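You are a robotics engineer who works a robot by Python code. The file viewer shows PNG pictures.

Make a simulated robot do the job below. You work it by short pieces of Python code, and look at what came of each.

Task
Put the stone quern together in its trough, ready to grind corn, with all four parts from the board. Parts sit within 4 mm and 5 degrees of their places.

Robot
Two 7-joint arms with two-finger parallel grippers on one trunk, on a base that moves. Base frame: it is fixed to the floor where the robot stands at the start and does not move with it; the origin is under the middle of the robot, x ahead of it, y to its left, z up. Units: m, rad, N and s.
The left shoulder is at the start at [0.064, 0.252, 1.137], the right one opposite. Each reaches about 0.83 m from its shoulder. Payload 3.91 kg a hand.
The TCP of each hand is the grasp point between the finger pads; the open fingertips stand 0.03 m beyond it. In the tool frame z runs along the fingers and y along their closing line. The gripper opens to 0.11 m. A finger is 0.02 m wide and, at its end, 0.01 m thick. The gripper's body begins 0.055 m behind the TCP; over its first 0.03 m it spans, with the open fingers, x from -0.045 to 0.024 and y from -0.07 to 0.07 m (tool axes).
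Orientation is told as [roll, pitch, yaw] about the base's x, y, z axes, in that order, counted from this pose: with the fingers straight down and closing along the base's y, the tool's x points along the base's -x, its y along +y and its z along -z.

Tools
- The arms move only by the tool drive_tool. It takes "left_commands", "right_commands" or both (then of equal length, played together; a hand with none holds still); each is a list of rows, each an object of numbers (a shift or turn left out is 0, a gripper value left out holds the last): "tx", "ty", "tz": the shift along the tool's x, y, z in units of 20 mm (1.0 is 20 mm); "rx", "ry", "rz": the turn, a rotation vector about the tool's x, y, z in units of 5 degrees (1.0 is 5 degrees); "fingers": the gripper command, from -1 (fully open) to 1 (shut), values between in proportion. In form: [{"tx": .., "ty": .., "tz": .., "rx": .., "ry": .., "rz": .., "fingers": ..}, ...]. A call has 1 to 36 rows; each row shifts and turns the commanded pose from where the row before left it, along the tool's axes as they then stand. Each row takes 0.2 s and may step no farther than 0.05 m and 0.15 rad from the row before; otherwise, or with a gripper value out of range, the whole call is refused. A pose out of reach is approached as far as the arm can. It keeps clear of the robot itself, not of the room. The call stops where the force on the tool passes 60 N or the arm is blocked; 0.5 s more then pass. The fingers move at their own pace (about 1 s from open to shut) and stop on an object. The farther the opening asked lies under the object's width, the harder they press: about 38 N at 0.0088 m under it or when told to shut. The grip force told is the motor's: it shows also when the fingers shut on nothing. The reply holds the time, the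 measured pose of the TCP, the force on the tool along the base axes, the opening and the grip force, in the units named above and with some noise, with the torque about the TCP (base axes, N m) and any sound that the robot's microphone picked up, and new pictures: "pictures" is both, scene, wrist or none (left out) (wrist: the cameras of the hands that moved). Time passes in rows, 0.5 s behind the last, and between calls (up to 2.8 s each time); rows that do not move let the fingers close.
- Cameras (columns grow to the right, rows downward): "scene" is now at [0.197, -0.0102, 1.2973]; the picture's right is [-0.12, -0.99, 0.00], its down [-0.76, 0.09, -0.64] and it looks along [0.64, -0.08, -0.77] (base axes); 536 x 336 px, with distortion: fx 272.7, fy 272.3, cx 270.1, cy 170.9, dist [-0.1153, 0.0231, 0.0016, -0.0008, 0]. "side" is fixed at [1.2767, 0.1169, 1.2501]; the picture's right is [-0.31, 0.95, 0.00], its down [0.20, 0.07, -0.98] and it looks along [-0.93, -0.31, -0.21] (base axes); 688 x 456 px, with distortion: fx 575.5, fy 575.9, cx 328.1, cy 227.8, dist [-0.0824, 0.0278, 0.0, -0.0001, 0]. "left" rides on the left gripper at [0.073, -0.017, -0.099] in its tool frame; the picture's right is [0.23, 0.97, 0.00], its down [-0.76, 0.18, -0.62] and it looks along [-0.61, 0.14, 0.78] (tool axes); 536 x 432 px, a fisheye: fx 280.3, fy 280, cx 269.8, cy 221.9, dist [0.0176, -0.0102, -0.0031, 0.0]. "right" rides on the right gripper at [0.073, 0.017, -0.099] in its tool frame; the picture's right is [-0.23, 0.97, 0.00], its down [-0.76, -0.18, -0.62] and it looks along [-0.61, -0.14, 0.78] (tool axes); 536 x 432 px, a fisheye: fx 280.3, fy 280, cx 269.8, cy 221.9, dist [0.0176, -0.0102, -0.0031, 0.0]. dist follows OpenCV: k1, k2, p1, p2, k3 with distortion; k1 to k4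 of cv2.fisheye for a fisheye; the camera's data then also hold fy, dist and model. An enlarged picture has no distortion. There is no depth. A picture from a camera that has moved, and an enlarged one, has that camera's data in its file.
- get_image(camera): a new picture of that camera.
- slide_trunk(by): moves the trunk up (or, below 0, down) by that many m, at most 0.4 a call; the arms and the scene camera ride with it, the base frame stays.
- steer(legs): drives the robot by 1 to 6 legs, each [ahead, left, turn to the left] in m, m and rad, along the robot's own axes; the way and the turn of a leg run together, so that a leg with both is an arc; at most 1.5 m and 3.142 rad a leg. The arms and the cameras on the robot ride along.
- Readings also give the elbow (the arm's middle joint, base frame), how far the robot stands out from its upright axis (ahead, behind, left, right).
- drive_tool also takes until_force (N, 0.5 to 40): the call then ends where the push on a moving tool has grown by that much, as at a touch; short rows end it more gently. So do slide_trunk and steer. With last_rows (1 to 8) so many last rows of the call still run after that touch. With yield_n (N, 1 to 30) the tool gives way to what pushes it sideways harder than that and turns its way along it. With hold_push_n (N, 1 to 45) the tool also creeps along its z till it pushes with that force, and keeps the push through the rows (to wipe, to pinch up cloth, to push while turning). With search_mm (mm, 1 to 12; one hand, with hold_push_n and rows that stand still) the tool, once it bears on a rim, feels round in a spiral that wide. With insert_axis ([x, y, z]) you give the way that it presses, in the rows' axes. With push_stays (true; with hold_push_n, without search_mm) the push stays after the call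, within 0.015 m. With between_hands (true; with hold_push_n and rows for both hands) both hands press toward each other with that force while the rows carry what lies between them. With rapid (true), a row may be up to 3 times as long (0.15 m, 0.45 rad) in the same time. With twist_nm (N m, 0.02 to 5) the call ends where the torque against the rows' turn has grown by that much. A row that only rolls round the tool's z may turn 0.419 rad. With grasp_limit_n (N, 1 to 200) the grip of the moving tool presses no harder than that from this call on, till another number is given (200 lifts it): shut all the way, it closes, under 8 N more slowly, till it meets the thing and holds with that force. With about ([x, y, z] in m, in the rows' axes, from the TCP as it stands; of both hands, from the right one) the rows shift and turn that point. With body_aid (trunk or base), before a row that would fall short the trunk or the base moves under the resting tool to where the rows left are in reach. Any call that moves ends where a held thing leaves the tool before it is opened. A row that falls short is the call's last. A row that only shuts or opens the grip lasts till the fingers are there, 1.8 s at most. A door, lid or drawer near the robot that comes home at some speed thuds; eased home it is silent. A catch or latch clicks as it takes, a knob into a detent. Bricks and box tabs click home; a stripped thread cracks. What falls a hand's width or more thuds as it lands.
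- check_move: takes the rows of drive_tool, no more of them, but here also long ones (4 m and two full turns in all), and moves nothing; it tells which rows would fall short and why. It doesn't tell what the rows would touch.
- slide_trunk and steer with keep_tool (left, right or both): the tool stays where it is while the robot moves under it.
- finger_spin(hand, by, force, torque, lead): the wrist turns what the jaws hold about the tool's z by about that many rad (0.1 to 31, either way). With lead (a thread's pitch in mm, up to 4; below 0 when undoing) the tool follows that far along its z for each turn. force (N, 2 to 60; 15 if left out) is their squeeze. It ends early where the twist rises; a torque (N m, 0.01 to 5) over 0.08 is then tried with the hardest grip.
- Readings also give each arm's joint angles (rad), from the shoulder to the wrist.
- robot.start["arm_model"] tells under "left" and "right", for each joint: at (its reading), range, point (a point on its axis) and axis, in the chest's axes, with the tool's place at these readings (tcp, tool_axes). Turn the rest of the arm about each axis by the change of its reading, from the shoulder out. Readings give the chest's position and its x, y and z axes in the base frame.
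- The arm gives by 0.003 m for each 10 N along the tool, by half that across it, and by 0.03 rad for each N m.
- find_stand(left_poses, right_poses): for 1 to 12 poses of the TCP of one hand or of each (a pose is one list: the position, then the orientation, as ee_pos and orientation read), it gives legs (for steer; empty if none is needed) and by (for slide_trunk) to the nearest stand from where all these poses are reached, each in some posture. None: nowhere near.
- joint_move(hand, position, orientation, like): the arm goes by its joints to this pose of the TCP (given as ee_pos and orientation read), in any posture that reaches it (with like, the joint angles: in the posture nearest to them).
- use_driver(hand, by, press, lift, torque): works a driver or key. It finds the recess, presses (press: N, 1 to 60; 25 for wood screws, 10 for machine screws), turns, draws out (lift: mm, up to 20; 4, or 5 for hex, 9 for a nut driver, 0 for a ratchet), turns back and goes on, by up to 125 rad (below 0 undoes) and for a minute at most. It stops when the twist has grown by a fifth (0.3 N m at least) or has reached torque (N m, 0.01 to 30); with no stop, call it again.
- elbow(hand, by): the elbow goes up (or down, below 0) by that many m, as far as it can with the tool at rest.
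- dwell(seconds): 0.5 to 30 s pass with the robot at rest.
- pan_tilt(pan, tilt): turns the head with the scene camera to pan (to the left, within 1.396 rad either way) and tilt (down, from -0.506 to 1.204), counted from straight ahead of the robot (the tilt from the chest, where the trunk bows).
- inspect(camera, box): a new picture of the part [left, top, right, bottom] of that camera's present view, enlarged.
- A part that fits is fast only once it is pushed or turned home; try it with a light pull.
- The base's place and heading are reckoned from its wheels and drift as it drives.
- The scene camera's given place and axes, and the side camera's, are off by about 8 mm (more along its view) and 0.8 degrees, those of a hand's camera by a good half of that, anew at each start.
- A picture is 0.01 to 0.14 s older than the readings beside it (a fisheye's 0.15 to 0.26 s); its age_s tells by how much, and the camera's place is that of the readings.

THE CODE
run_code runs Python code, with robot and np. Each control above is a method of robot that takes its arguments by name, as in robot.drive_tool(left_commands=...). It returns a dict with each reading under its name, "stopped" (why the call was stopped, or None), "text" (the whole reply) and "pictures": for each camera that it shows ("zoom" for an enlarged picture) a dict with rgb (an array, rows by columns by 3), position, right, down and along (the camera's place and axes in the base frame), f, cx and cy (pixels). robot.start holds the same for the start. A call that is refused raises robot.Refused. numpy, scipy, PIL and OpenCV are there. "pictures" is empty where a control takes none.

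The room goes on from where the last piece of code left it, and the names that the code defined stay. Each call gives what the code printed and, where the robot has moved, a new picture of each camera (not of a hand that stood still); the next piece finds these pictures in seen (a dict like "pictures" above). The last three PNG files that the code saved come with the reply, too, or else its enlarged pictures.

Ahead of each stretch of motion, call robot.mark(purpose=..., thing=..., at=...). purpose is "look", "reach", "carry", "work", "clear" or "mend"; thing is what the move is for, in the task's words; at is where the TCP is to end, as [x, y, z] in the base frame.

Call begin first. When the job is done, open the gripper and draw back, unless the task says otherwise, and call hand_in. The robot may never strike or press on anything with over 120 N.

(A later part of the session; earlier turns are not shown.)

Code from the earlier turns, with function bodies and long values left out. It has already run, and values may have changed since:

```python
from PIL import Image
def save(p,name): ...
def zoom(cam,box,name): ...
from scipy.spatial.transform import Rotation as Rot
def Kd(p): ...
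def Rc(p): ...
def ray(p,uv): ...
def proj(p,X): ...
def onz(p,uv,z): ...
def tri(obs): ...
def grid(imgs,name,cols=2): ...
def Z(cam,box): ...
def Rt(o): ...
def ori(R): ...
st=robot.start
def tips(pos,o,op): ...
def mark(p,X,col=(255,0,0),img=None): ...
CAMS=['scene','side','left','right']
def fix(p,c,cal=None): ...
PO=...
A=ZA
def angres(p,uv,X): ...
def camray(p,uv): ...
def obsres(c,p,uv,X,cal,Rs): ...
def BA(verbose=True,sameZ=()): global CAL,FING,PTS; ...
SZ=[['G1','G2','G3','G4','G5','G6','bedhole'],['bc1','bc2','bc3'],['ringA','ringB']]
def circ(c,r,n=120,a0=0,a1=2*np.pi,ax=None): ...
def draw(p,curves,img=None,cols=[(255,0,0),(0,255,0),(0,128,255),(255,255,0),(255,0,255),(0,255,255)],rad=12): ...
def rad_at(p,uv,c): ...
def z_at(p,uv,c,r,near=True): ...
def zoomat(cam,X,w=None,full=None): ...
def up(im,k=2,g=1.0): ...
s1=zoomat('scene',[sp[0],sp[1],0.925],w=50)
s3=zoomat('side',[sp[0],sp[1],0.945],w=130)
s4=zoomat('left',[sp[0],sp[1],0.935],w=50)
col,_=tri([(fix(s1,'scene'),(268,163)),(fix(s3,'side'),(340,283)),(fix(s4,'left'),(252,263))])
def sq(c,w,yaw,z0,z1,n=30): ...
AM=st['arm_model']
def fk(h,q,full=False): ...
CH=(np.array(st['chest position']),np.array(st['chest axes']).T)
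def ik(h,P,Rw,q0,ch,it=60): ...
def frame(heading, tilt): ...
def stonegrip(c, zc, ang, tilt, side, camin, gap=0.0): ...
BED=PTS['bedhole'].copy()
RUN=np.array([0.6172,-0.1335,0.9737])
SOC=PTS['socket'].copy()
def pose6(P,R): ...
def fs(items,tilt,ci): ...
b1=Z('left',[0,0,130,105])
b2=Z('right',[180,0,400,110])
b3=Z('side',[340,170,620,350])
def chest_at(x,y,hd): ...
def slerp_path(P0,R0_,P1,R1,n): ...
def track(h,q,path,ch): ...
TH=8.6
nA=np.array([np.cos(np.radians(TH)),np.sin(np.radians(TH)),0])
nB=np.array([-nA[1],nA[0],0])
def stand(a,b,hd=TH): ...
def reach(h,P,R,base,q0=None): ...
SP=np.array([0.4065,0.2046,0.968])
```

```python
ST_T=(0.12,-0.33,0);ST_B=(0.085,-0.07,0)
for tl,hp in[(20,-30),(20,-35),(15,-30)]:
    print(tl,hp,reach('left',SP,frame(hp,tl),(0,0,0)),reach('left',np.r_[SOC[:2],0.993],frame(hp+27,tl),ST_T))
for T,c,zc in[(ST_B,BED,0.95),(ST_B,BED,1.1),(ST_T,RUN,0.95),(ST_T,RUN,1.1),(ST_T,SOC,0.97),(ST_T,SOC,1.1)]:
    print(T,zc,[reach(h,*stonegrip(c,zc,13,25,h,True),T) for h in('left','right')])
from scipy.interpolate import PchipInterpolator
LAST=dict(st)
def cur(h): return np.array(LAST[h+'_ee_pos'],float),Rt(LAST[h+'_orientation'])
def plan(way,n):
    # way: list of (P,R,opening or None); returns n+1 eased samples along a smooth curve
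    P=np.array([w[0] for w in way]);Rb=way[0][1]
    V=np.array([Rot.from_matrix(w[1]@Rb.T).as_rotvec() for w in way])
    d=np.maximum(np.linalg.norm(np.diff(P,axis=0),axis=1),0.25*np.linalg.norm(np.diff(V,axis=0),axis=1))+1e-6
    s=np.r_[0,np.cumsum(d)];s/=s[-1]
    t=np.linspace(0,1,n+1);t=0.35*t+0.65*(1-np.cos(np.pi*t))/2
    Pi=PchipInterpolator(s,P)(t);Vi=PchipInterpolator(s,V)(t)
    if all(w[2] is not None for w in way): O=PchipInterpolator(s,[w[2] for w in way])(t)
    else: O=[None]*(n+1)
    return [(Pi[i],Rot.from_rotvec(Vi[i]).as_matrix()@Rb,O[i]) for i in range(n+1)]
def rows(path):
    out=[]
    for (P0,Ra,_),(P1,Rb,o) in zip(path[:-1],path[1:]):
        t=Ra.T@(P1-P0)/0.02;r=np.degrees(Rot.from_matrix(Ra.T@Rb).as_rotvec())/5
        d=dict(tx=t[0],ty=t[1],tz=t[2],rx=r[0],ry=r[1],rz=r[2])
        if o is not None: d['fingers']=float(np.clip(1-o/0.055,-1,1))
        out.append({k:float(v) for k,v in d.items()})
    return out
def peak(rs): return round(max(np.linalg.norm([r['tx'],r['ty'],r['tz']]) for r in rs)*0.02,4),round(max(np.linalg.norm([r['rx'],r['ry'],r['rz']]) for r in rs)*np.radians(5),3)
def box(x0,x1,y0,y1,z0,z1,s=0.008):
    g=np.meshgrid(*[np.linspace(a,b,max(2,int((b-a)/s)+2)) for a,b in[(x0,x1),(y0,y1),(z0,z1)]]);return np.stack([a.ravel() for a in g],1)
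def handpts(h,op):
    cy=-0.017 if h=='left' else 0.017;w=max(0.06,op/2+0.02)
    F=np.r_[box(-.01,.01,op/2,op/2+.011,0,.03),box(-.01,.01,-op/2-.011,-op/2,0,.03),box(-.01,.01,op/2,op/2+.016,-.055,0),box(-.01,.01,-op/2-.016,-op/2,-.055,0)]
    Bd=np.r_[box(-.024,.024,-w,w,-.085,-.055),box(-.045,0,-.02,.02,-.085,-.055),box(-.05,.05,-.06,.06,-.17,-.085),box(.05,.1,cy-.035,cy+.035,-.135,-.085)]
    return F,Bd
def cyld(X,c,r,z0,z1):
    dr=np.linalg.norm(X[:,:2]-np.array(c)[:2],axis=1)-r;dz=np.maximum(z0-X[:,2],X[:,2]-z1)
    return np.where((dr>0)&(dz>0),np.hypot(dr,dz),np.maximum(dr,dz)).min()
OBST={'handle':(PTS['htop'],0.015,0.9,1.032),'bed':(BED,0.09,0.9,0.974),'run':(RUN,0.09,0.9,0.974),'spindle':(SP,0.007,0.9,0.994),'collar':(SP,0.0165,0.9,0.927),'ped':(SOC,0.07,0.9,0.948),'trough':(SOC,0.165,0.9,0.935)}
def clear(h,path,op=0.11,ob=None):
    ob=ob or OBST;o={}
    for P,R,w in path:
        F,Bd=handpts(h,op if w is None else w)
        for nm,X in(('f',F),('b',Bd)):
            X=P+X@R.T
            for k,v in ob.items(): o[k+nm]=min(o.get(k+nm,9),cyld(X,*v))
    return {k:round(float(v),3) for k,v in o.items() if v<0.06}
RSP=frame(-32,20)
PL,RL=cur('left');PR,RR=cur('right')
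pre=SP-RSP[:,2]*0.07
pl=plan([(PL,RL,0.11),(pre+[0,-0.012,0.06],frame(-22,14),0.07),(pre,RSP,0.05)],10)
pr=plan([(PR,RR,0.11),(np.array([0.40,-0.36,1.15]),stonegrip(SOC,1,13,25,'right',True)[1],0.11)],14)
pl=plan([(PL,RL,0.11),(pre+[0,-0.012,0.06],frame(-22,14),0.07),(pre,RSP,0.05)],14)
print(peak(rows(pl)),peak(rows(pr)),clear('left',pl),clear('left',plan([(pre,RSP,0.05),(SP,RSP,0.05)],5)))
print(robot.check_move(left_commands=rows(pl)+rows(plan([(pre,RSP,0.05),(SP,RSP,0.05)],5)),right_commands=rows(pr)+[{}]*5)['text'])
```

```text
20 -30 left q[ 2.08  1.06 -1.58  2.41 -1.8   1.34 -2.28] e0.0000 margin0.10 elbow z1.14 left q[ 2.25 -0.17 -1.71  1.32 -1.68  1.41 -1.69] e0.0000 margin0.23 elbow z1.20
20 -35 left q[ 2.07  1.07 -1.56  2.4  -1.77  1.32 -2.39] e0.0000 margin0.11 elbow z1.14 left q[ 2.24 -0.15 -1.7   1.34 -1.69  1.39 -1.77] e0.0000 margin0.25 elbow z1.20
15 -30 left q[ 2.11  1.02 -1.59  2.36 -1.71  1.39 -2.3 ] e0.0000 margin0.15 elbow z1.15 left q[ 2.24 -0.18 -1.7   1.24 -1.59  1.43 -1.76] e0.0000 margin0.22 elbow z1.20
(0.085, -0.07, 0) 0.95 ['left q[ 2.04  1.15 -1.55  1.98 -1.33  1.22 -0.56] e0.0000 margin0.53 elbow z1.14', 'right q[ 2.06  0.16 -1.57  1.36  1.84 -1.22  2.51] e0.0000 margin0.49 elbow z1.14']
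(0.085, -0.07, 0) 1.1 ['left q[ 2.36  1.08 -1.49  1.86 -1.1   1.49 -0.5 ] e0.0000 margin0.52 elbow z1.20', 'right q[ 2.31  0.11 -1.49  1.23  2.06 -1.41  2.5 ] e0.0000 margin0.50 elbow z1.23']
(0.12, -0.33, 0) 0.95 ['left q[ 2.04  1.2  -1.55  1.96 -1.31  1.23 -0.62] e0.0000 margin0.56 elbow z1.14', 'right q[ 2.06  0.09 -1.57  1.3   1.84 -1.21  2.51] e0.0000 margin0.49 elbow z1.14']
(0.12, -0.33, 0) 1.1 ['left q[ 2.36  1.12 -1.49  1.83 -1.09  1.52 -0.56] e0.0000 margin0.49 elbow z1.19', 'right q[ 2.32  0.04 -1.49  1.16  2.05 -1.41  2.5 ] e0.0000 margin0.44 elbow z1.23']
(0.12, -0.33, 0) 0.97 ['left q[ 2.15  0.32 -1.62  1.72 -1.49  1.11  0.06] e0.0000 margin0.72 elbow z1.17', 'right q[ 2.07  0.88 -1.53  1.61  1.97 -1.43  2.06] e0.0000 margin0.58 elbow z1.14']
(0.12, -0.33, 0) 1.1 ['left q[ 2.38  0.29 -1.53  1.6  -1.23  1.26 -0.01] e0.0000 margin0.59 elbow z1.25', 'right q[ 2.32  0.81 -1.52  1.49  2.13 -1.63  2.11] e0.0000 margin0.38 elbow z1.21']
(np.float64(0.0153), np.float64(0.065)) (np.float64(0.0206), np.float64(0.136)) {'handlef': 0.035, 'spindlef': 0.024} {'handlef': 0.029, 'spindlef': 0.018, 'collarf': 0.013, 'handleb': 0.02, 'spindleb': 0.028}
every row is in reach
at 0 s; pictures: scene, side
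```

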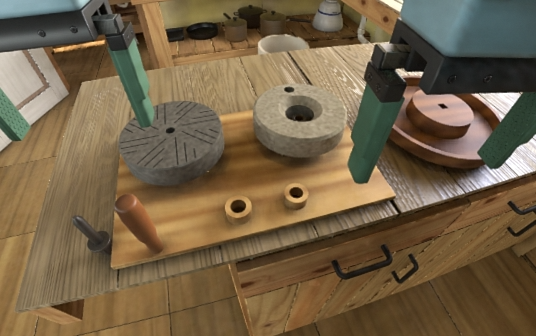

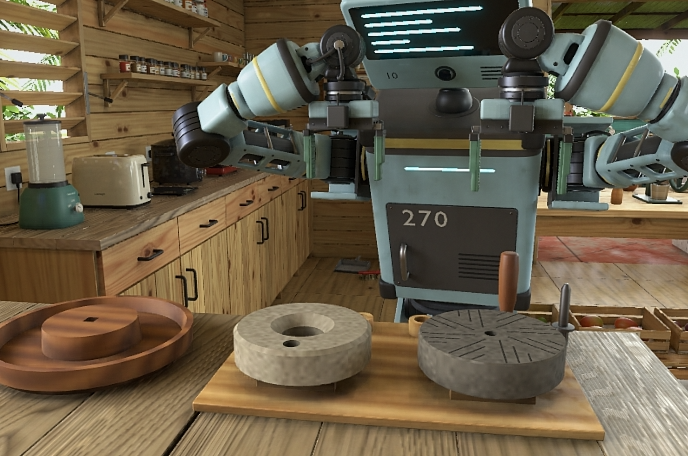

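```python
def show(r):
    global LAST
    for k,v in r.items():
        if k not in('pictures','text'): LAST[k]=v
    print(r['text'])
    return r
def go(L=None,R=None,**kw):
    a={}
    if L is not None: a['left_commands']=L
    if R is not None: a['right_commands']=R
    return show(robot.drive_tool(**a,**kw))
robot.mark(purpose='reach',thing='spindle',at=SP.tolist())
r=go(rows(pl),rows(pr))
print(pre,ori(RSP),pr[-1][0],ori(pr[-1][1]))
```

```text
t: 3.5
left_ee_pos: [0.3864, 0.2168, 1.0343]
left_orientation: [0.0, -0.345, -0.563]
left_wrist_force: [-0.4, 0.3, 0.7]
left_moment: [0.03, -0.03, 0.01]
left_opening: 0.05
left_grasp_force: 0.1
left_joint angles: [2.079, 1.115, -1.312, 2.436, -1.574, 1.497, -2.37]
left_elbow: [0.2376, 0.5366, 1.1519]
right_ee_pos: [0.4003, -0.3602, 1.1504]
right_orientation: [0.0, 0.437, -1.346]
right_wrist_force: [-0.2, 0.9, -0.7]
right_moment: [-0.03, -0.04, -0.02]
right_opening: 0.1101
right_grasp_force: 0.0
right_joint angles: [2.32, 1.293, -1.337, 1.813, 2.211, -1.852, 2.086]
right_elbow: [0.1765, -0.5627, 1.1776]
left joints allow a turn about the tool's z of: [0.524, -5.236]
right joints allow a turn about the tool's z of: [0.873, -5.061]
trunk travel left (down, up): [-0.4, 0.114]
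robot x, y, heading: [-0.0017, -0.0024, -0.001]
stands out: [0.478, 0.291, 0.605, 0.632]
chest position: [0.0455, -0.0001, 1.1475]
chest axes: [[0.8936, 0.0, -0.4489], [0.0, 1.0, 0.0], [0.4489, 0.0, 0.8936]]
head pan, tilt: [-0.122, 0.876]
[0.3862 0.2173 1.0338] [ 0.     -0.3491 -0.5585] [ 0.4  -0.36  1.15] [-0.      0.4363 -1.3439]
at 4 s; pictures: scene, right, left, side
```

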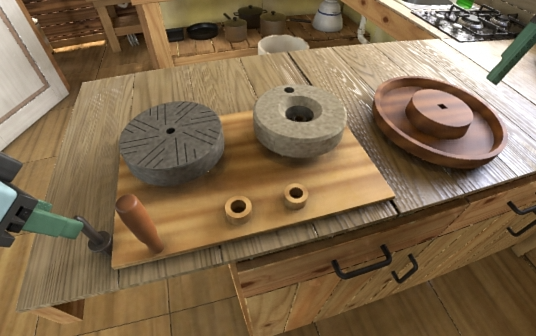

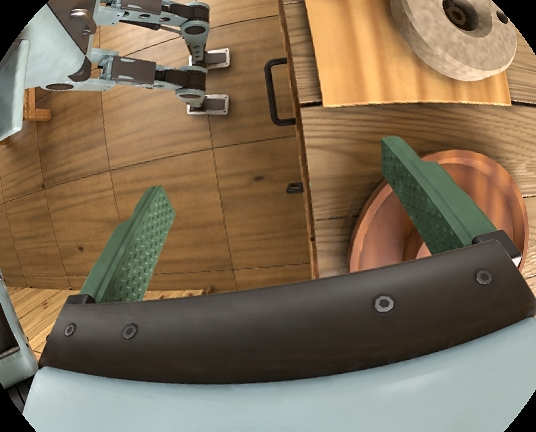

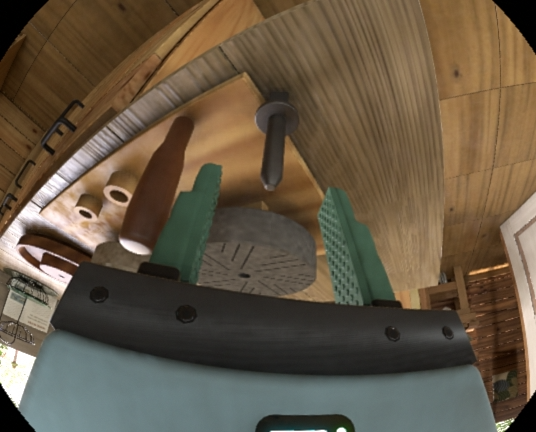

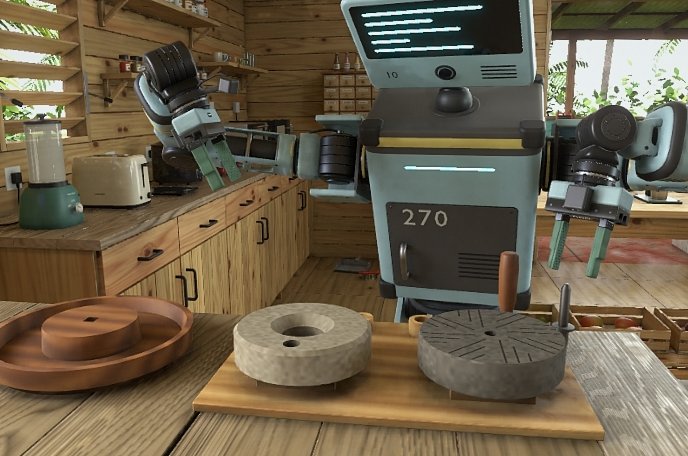

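```python
CUR=dict(seen)
l1=zoomat('left',[SP[0],SP[1],0.945],w=130);l2=zoomat('left',[SP[0],SP[1],0.915],w=60)
cv=[circ(col,0.0165,60),sq(col,0.015,np.radians(-18),0.896,0.923,n=10),circ(PTS['sptip'],0.003,20),[PTS['bc1']]]
grid([draw(fix(l1,'left'),cv,img=up(l1['rgb'],1,0.6)),draw(fix(l2,'left'),cv,img=up(l2['rgb'],1,0.6)),up(l1['rgb'],1,0.6),up(l2['rgb'],1,0.6)],'g1.png')
r1=zoomat('right',RUN,w=130);r2=zoomat('right',PTS['bc2'],w=90);c1=zoomat('scene',SOC,w=150);c2=zoomat('scene',SOC,w=60)
cv=[circ(RUN,0.085),circ(RUN,0.042),circ(PTS['bush'],0.008,30),circ(PTS['rhole'],0.011,30),[PTS['bc2']],circ(SOC,0.0683),sq(SOC,0.0175,np.radians(9),SOC[2],SOC[2],6)]
grid([draw(fix(r1,'right'),cv,img=up(r1['rgb'],1,0.7)),draw(fix(r2,'right'),cv),draw(fix(c1,'scene'),cv),draw(fix(c2,'scene'),cv)],'g2.png')
```

```text
at 4 s; pictures: g1.png, g2.png
```

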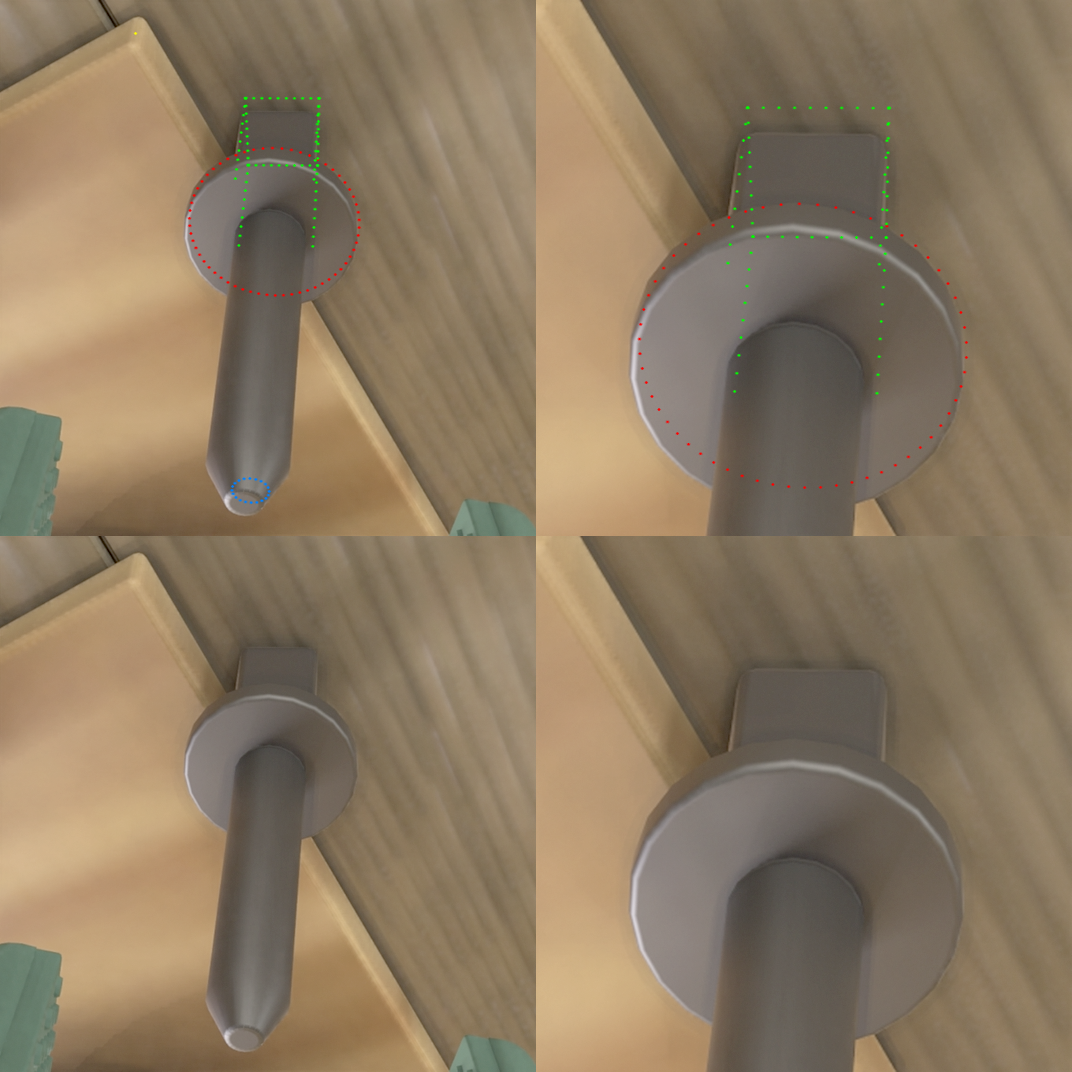

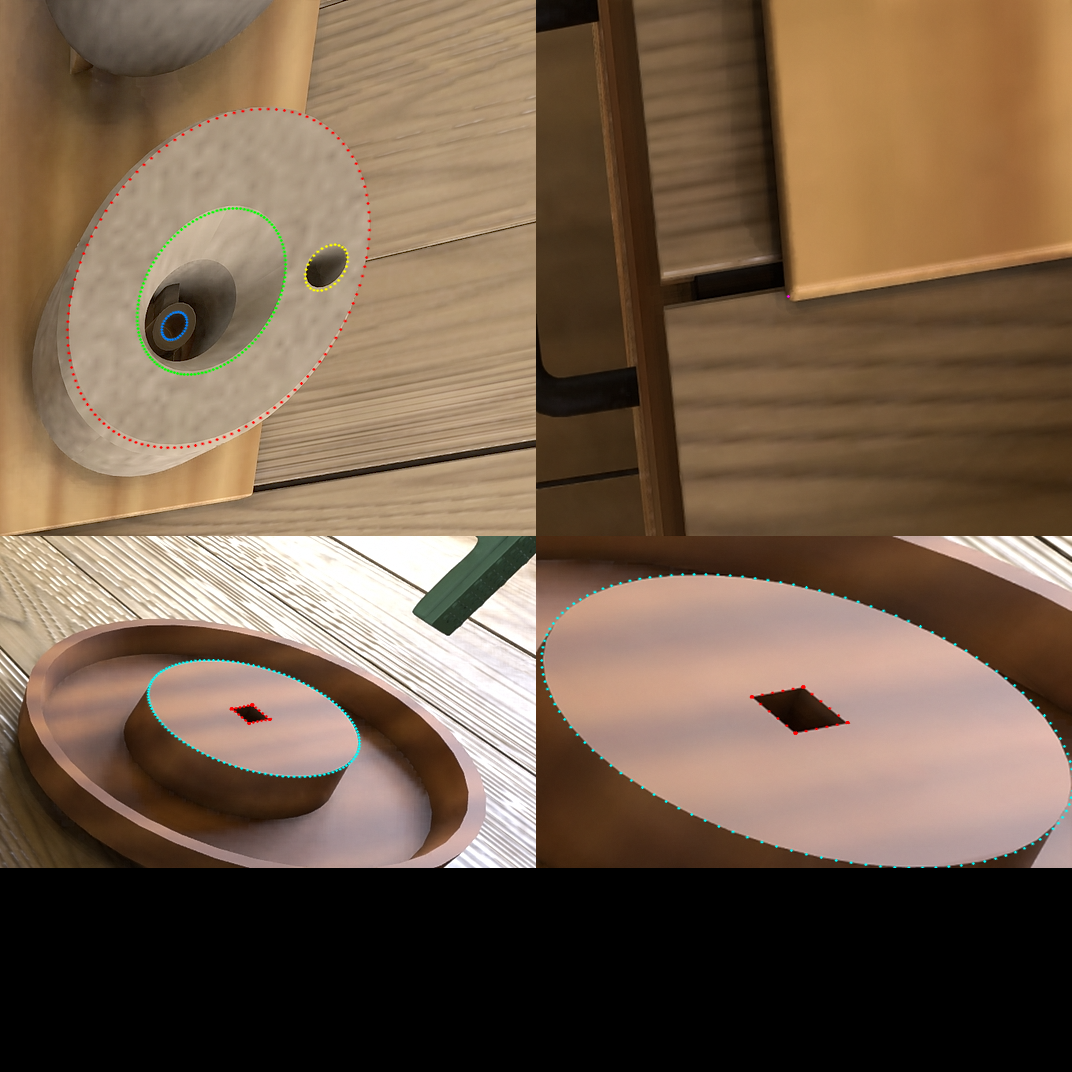

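```python
PO['sptip']+=[('left',l1,(244,502)),('side',s3,(357,68)),('left',s4,(351,413))]
PO['collar']=[('scene',s1,(268,163)),('side',s3,(340,283)),('left',s4,(252,263)),('left',l2,(260,366))]
PO['rhole'].append(('right',r1,(326,267)));PO['bush'].append(('right',r1,(175,326)));PO['bc2'].append(('right',r2,(255,299)))
PO['socket'].append(('scene',c2,(264,174)))
BA(sameZ=SZ)
```

```text
F left 0.27; F left 0.43; F left 0.33; F left 0.21; F right 0.1; F right 0.27; F right 0.21; F right 0.43; F side 0.17; F side 0.06; F side 0.36; F side 0.21; F scene 0.26; F scene 0.08; F scene 0.24; F scene 0.18; F scene 0.27; F scene 0.07; 
 sptip [0.4066 0.204  0.9946] [np.float64(0.26), np.float64(0.87), np.float64(0.11), np.float64(1.06), np.float64(0.85), np.float64(0.89), np.float64(0.08)]
 htop [0.3947 0.1208 1.0324] [np.float64(0.77), np.float64(0.95), np.float64(0.57)]
 bedhole [0.5823 0.1033 0.9745] [np.float64(0.1), np.float64(0.07), np.float64(0.15)]
 socket [ 0.6305 -0.4649  0.9492] [np.float64(0.29), np.float64(0.21), np.float64(0.2)]
 rhole [ 0.68   -0.1243  0.9749] [np.float64(0.3), np.float64(0.26), np.float64(0.14)]
 bush [ 0.6165 -0.1334  0.9503] [np.float64(0.51), np.float64(0.43), np.float64(0.11)]
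 bc1 [0.3732 0.1874 0.9076] [np.float64(0.42), np.float64(0.65), np.float64(0.57)]
 ringA [ 0.4553 -0.0972  0.9303] [np.float64(0.15), np.float64(0.09), np.float64(0.13)]
 ringB [ 0.4415 -0.0033  0.9303] [np.float64(0.14), np.float64(0.13)]
 bc2 [ 0.4422 -0.2751  0.9073] [np.float64(0.64), np.float64(0.11), np.float64(0.14), np.float64(0.35)]
 bc3 [0.6676 0.232  0.9075] [np.float64(0.63), np.float64(0.49)]
 G1 [0.532  0.0595 0.9745] [np.float64(0.07), np.float64(0.13), np.float64(0.16)]
 G2 [0.6329 0.1472 0.9746] [np.float64(0.06), np.float64(0.14)]
 G3 [0.6263 0.0535 0.9746] [np.float64(0.13), np.float64(0.18), np.float64(0.07)]
 G4 [0.5384 0.1535 0.9745] [np.float64(0.16), np.float64(0.17), np.float64(0.28)]
 G5 [0.5156 0.108  0.9745] [np.float64(0.1), np.float64(0.16), np.float64(0.17)]
 G6 [0.6494 0.099  0.9746] [np.float64(0.1), np.float64(0.3), np.float64(0.21)]
 collar [0.4063 0.2041 0.9283] [np.float64(0.23), np.float64(0.42), np.float64(0.24), np.float64(0.2)]
{'scene': array([0.0124, 0.0187, 0.0018, 0.0044, 0.0002, 0.017 ]), 'side': array([ 0.0034,  0.0039,  0.013 ,  0.0017, -0.0002, -0.0027]), 'left': array([ 0.0041, -0.0099,  0.007 , -0.0003, -0.004 , -0.0009]), 'right': array([ 0.0009, -0.0034,  0.0028,  0.0003, -0.0005,  0.0104])} [0.0096 0.0558 0.029  0.0001] 20.254677133246915
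at 4 s; pictures: none, as the robot has not moved
```

```python
SOC=PTS['socket'].copy();BED=PTS['bedhole'].copy();col=PTS['collar'].copy()
SP=np.array([0.4064,0.2040,0.969])
CMD={'left':pl[-1][:2],'right':pr[-1][:2]}
p=plan([(*CMD['left'],0.05),(SP,RSP,0.034)],6)
r=go(rows(p)+[{},{'fingers':1.0}]);CMD['left']=p[-1][:2]
```

```text
t: 5.6
left_ee_pos: [0.4058, 0.2044, 0.9694]
left_orientation: [-0.003, -0.343, -0.56]
left_wrist_force: [-0.6, -0.3, 1.3]
left_mean force: [-0.03, -0.06, 0.06]
left_moment: [0.02, -0.02, 0.01]
left_opening: 0.0134
left_grasp_force: 37.8
left_joint angles: [1.969, 1.068, -1.45, 2.4, -1.791, 1.388, -2.358]
left_elbow: [0.2506, 0.5259, 1.1268]
right_ee_pos: [0.4001, -0.3601, 1.1506]
right_orientation: [0.0, 0.437, -1.345]
right_wrist_force: [-0.9, -0.3, 0.0]
right_mean force: [-0.02, -0.43, 0.06]
right_moment: [-0.01, -0.03, -0.02]
right_opening: 0.1101
right_grasp_force: 0.1
right_joint angles: [2.356, 1.293, -1.379, 1.812, 2.218, -1.845, 2.079]
right_elbow: [0.1726, -0.5668, 1.1802]
left joints allow a turn about the tool's z of: [0.698, -5.411]
trunk travel left (down, up): [-0.4, 0.114]
robot x, y, heading: [-0.0017, -0.0024, -0.001]
stands out: [0.478, 0.291, 0.595, 0.632]
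chest position: [0.0463, -0.0002, 1.1454]
chest axes: [[0.893, 0.0, -0.4501], [0.0, 1.0, 0.0], [0.4501, 0.0, 0.893]]
head pan, tilt: [-0.122, 0.876]
at 6 s; pictures: scene, left, side
```

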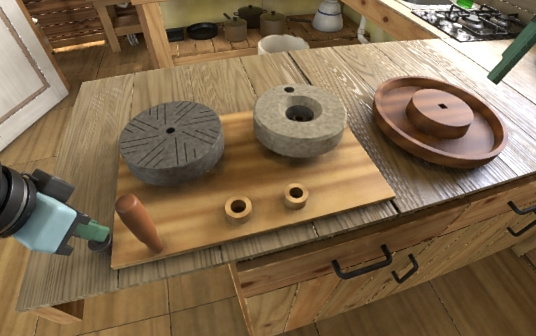

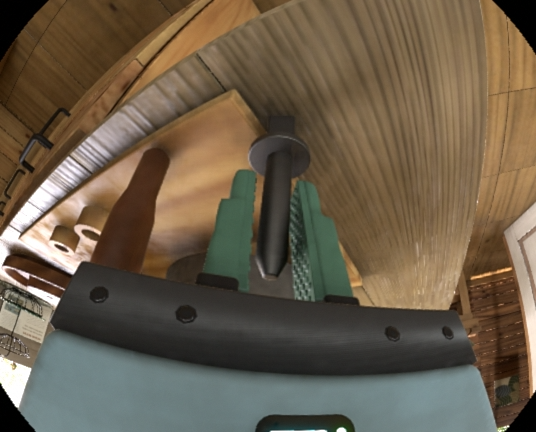

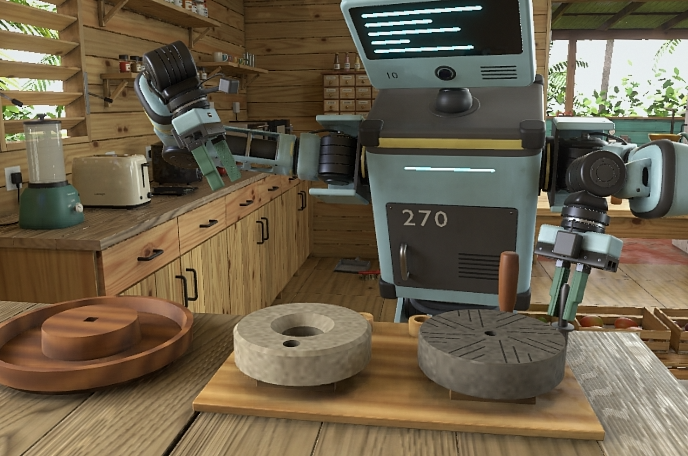

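```python
RPUT=frame(-32+27,20)
tgt=np.array([SOC[0]-ST_T[0]-0.002,SOC[1]-ST_T[1]-0.002,1.075])
p=plan([(*CMD['left'],None),(SP+[0.005,0.003,0.07],RSP,None),(np.array([0.47,0.15,1.11]),frame(-24,20),None),(np.array([0.505,0.0,1.10]),frame(-12,20),None),(tgt,RPUT,None)],18)
print(peak(rows(p)),clear('left',p,0.014),min(cyld(np.array([P+[0,0,-d] for d in np.linspace(0,.075,6)]),*OBST[k]) for P,_,_ in p for k in('handle','bed','run')))
ck=robot.check_move(left_commands=rows(p))['text'];print(ck)
if 'every row' in ck:
    robot.mark(purpose='carry',thing='spindle',at=[float(SOC[0]),float(SOC[1]),0.994])
    r=go(rows(p));CMD['left']=p[-1][:2]
    if not r['stopped']:
        r=show(robot.steer(legs=[[ST_T[0]+0.002,ST_T[1]+0.002,0]]))
```

```text
(np.float64(0.0383), np.float64(0.056)) {'handlef': 0.044, 'spindlef': -0.003, 'collarf': 0.01, 'handleb': 0.02, 'spindleb': 0.029} 0.032029414296755584
every row is in reach
t: 7.5
left_ee_pos: [0.4416, 0.1842, 1.0925]
left_orientation: [-0.001, -0.356, -0.492]
left_wrist_force: [-0.7, 0.9, -0.8]
left_moment: [-0.03, 0.01, -0.04]
left_opening: 0.0
left_grasp_force: 29.1
left_joint angles: [2.187, 0.892, -1.299, 2.178, -1.524, 1.59, -2.33]
left_elbow: [0.2917, 0.4914, 1.1794]
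right_ee_pos: [0.3998, -0.3591, 1.1506]
right_orientation: [0.001, 0.436, -1.344]
right_wrist_force: [0.3, 0.6, -0.7]
right_moment: [-0.08, -0.02, 0.01]
right_opening: 0.1101
right_grasp_force: 0.1
right_joint angles: [2.353, 1.295, -1.381, 1.815, 2.217, -1.841, 2.077]
right_elbow: [0.1724, -0.5658, 1.183]
left joints allow a turn about the tool's z of: [0.524, -5.236]
trunk travel left (down, up): [-0.4, 0.114]
robot x, y, heading: [-0.0018, -0.0022, -0.001]
stands out: [0.476, 0.291, 0.566, 0.63]
chest position: [0.0442, 0.0021, 1.1474]
chest axes: [[0.8948, -0.0009, -0.4466], [0.0, 1.0, -0.002], [0.4466, 0.0018, 0.8947]]
head pan, tilt: [-0.122, 0.876]
stopped in row 8 (left hand): the held thing left the tool; the commanded pose is now the measured one
at 8 s; pictures: scene, left, side
```

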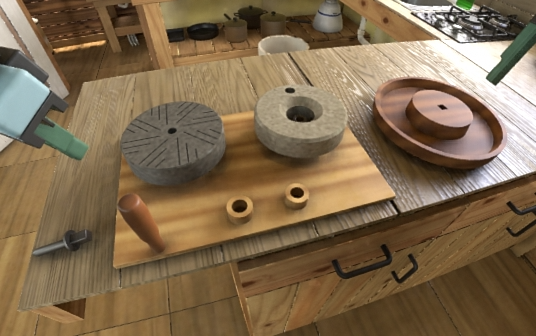

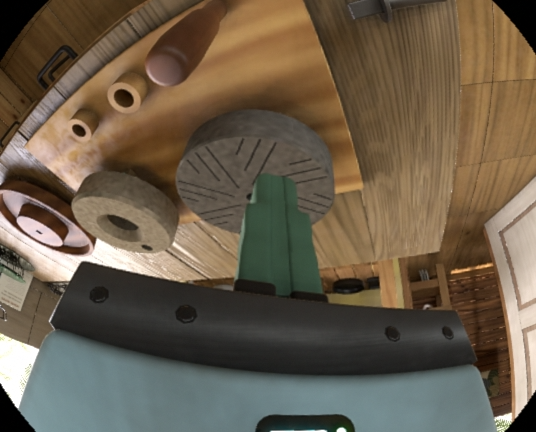

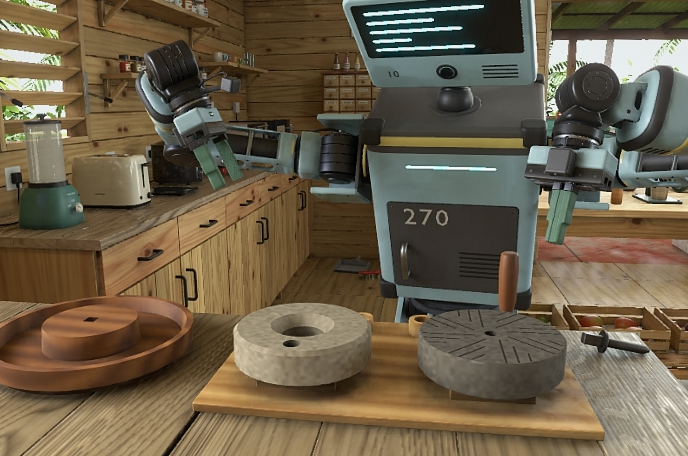

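```python
CUR=dict(seen);CUR['right']=robot.get_image(camera='right')['pictures']['right']
print(np.array([q[0] for q in p[:10]]))
m1=Z('scene',[20,215,110,271]);m2=Z('side',[560,305,675,381]);m3=Z('left',[335,0,465,60])
Image.fromarray(up(m1['rgb'],2,0.7)).save('g1.png');Image.fromarray(up(m2['rgb'],1,0.8)).save('g2.png');Image.fromarray(up(m3['rgb'],1,0.7)).save('g3.png')
```

```text
[[0.4064 0.204  0.969 ]
 [0.4066 0.2052 0.9819]
 [0.4073 0.2063 0.9992]
 [0.409  0.2069 1.0196]
 [0.4117 0.207  1.0409]
 [0.4226 0.2001 1.0653]
 [0.4431 0.1828 1.0909]
 [0.4644 0.1592 1.1082]
 [0.477  0.1337 1.1097]
 [0.4878 0.101  1.1082]]
at 8 s; pictures: g1.png, g2.png, g3.png
```

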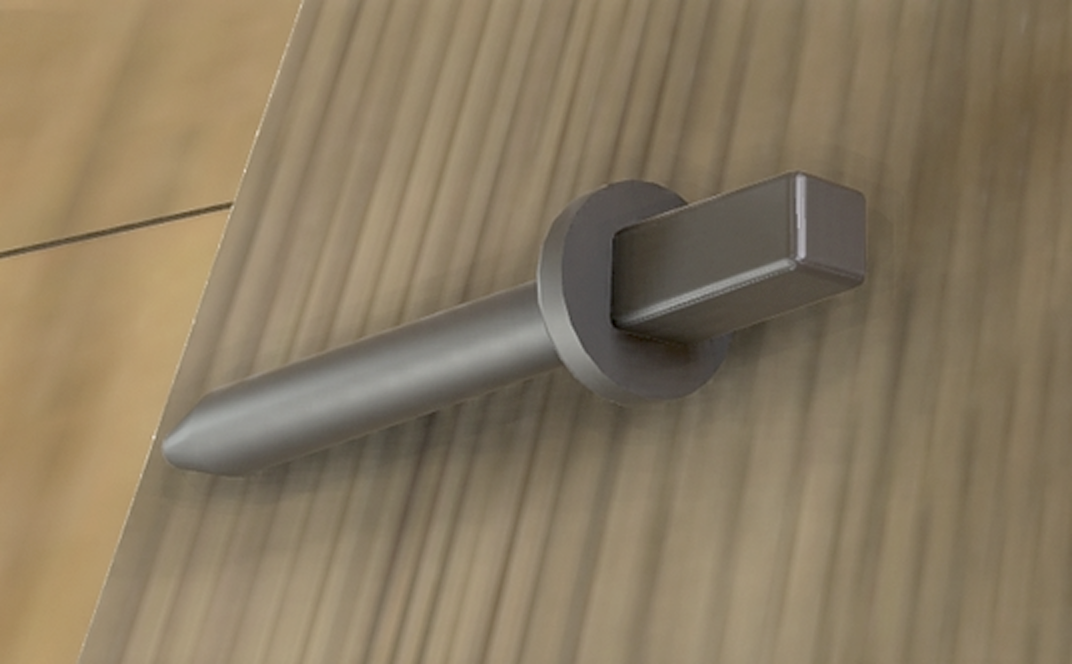

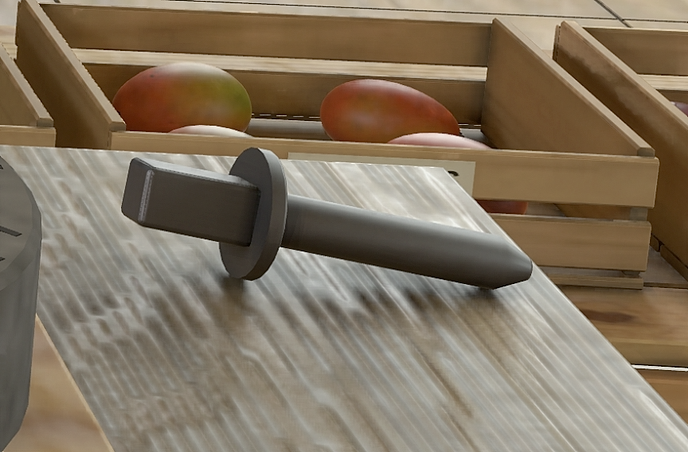

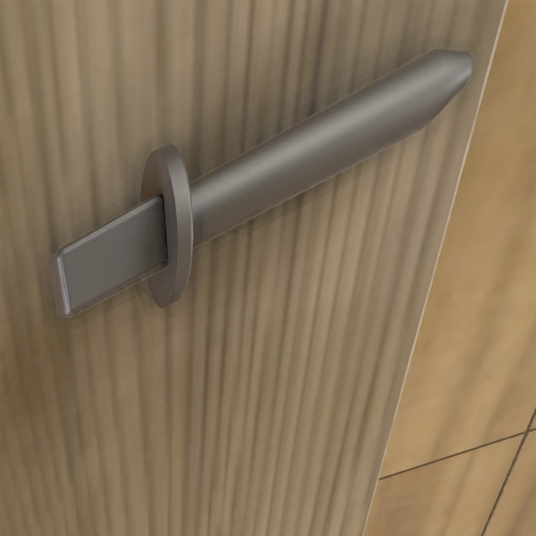

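```python
M1,M2,M3=fix(m1,'scene'),fix(m2,'side'),fix(m3,'left')
c_tp=tri([(M1,(399.5,86.5)),(M2,(150,168)),(M3,(67,317))]);c_tm=tri([(M1,(398.5,131.5)),(M2,(133,159)),(M3,(59,251))])
c_bm=tri([(M1,(431.5,141.5)),(M2,(122,209))]);c_bp=tri([(M1,(432,98)),(M2,(139,224))])
tipL=tri([(M1,(85,225)),(M2,(530,268)),(M3,(469,66))])
for x in(c_tp,c_tm,c_bm,c_bp,tipL):print(x)
endL=(c_tp[0]+c_tm[0]+c_bm[0]+c_bp[0])/4;axL=endL-tipL[0];print(endL,np.linalg.norm(axL));axL/=np.linalg.norm(axL);print(axL,np.degrees(np.arctan2(axL[1],axL[0])),np.degrees(np.arcsin(axL[2])))
def spindle_model(end,ax,side):
    # end: centre of the tang's end; ax: from tip to tang; side: normal of a flat
    side=side-ax*(side@ax);side/=np.linalg.norm(side);o=np.cross(ax,side);w=0.0074
    C=[side*w*a+o*w*b for a,b in[(1,1),(-1,1),(-1,-1),(1,-1)]];T=[]
    for i in range(4):
        for t in np.linspace(0,1,8):
            T+= [end+C[i]-ax*0.029*t,end+C[i]*(1-t)+C[(i+1)%4]*t]
    return [circ(end-ax*0.0325,0.0165,50,ax=ax),np.array(T),circ(end-ax*0.089,0.007,24,ax=ax),circ(end-ax*0.0988,0.003,12,ax=ax)]
sd=(c_tp[0]+c_bp[0]-c_tm[0]-c_bm[0]);print(sd/np.linalg.norm(sd), (c_tp[0]+c_tm[0]-c_bp[0]-c_bm[0])/2)
cv=spindle_model(endL,axL,sd)
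grid([draw(M1,cv,img=up(m1['rgb'],1,.7)),draw(M2,cv),draw(M3,cv,img=up(m3['rgb'],1,.7))],'g1.png')
```

```text
(array([0.4229, 0.2382, 0.9247]), [0.0067, 0.0033, 0.0085])
(array([0.4091, 0.236 , 0.9216]), [0.007, 0.0035, 0.0089])
(array([0.4175, 0.23  , 0.9106]), [0.0001, 0.0001])
(array([0.4314, 0.2326, 0.9126]), [0.0003, 0.0003])
(array([0.404 , 0.3315, 0.9022]), [0.0048, 0.0039, 0.0077])
[0.4202 0.2342 0.9174] 0.09979524829348366
[ 0.1628 -0.9749  0.1518] -80.51757212637928 8.730585610709621
[0.9689 0.1719 0.1782] [-0.0085  0.0058  0.0116]
at 8 s; pictures: g1.png
```

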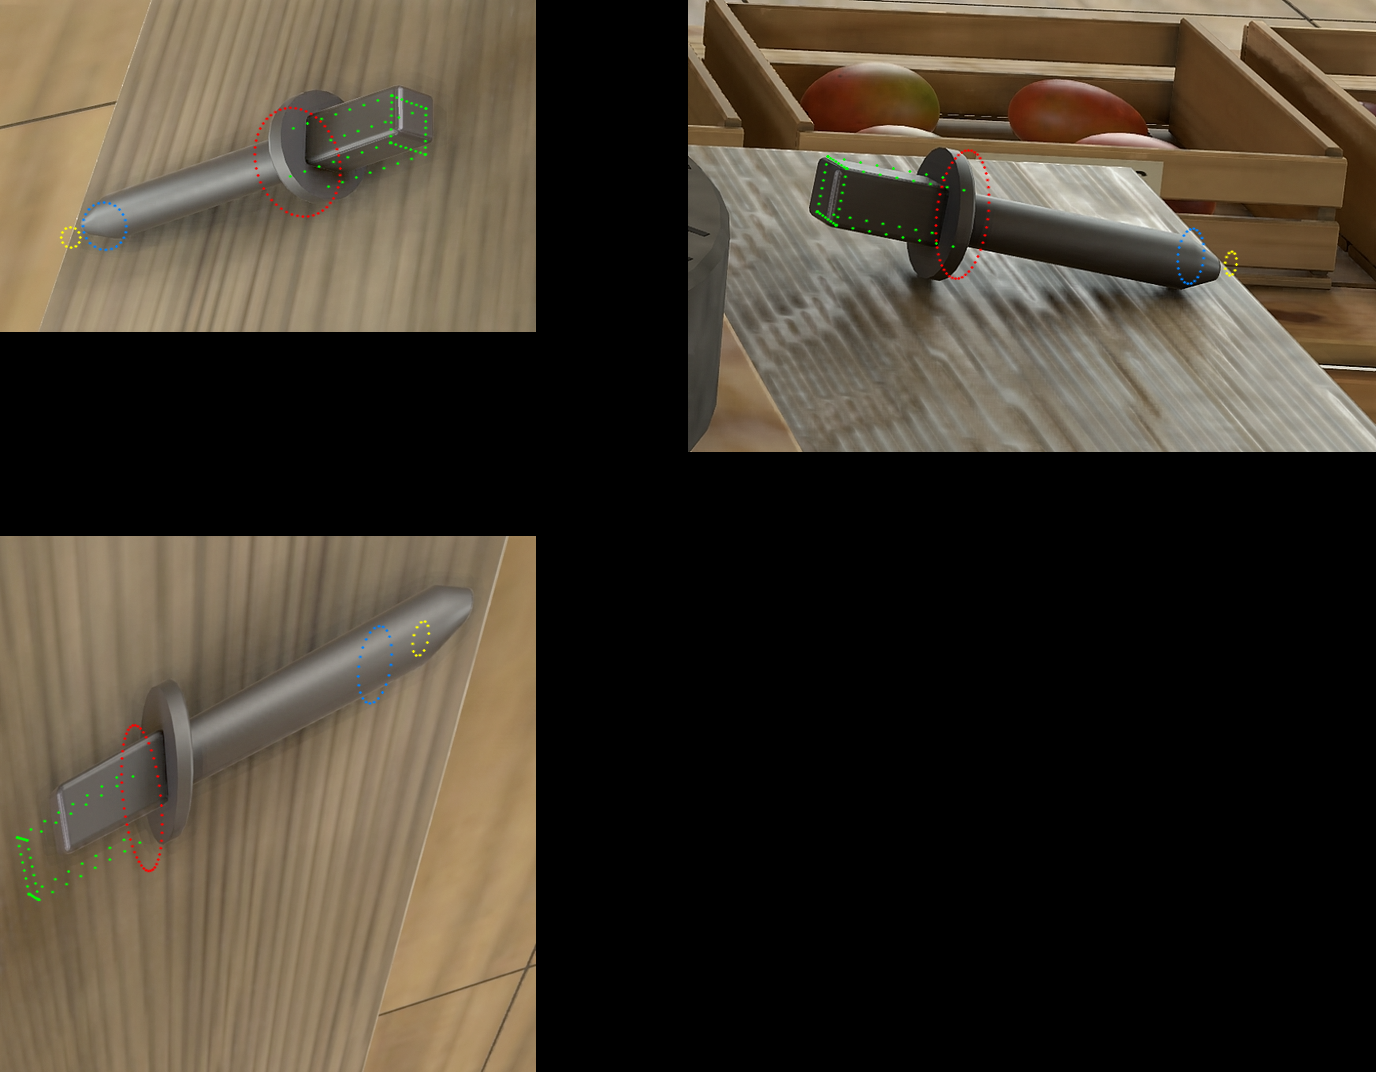

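```python
r=show(robot.dwell(seconds=0.5))
def fresh(cams=CAMS):
    for c in cams: CUR[c]=robot.get_image(camera=c)['pictures'][c]
fresh()
m1b=Z('scene',[20,215,110,271]);m2b=Z('side',[560,305,675,381]);m3b=Z('left',[335,0,465,60])
c_tp=tri([(M1,(399.5,86.5)),(M2,(150,168))]);c_tm=tri([(M1,(398.5,131.5)),(M2,(133,159))]);tipL=tri([(M1,(85,225)),(M2,(530,268))])
for x in(c_tp,c_tm,c_bm,c_bp,tipL):print(x)
endL=(c_tp[0]+c_tm[0]+c_bm[0]+c_bp[0])/4;axL=endL-tipL[0];print(endL,np.linalg.norm(axL));axL/=np.linalg.norm(axL);print(axL,np.degrees(np.arctan2(axL[1],axL[0])),np.degrees(np.arcsin(axL[2])))
sd=(c_tp[0]+c_bp[0]-c_tm[0]-c_bm[0]);print(sd/np.linalg.norm(sd), (c_tp[0]+c_tm[0]-c_bp[0]-c_bm[0])/2)
cv=spindle_model(endL,axL,sd)
grid([draw(fix(m1b,'scene'),cv,img=up(m1b['rgb'],1,.7)),draw(fix(m2b,'side'),cv),draw(fix(m3b,'left'),cv,img=up(m3b['rgb'],1,.7))],'g1.png')
```

```text
t: 8.1
left_ee_pos: [0.4429, 0.1818, 1.0919]
left_orientation: [-0.002, -0.353, -0.491]
left_wrist_force: [-0.8, 0.0, -0.3]
left_mean force: [-0.26, 0.09, -0.15]
left_moment: [0.0, 0.02, -0.02]
left_opening: 0.0
left_grasp_force: 29.3
left_joint angles: [2.185, 0.892, -1.299, 2.18, -1.524, 1.59, -2.332]
left_elbow: [0.2917, 0.4914, 1.1794]
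right_ee_pos: [0.4007, -0.3607, 1.1503]
right_orientation: [-0.001, 0.437, -1.344]
right_wrist_force: [-0.4, 0.5, 0.3]
right_mean force: [-0.19, -0.18, 0.02]
right_moment: [-0.02, -0.01, 0.01]
right_opening: 0.1101
right_grasp_force: 0.1
right_joint angles: [2.353, 1.295, -1.381, 1.815, 2.217, -1.841, 2.077]
right_elbow: [0.1724, -0.5658, 1.183]
trunk travel left (down, up): [-0.4, 0.114]
robot x, y, heading: [-0.0017, -0.0023, -0.001]
stands out: [0.477, 0.29, 0.564, 0.631]
chest position: [0.0459, -0.0002, 1.1471]
chest axes: [[0.8943, -0.0001, -0.4474], [0.0, 1.0, -0.0004], [0.4474, 0.0003, 0.8943]]
head pan, tilt: [-0.122, 0.876]
(array([0.4281, 0.2343, 0.9266]), [0.0001, 0.0001])
(array([0.4147, 0.232 , 0.9236]), [0.0002, 0.0002])
(array([0.4175, 0.23  , 0.9106]), [0.0001, 0.0001])
(array([0.4314, 0.2326, 0.9126]), [0.0003, 0.0003])
(array([0.4074, 0.3275, 0.9023]), [0.0005, 0.0005])
[0.4229 0.2322 0.9183] 0.09783004009740065
[ 0.1592 -0.9735  0.1639] -80.71335707270393 9.433310907676152
[0.9671 0.1784 0.1811] [-0.0031  0.0019  0.0135]
at 8 s; pictures: scene, side, g1.png
```

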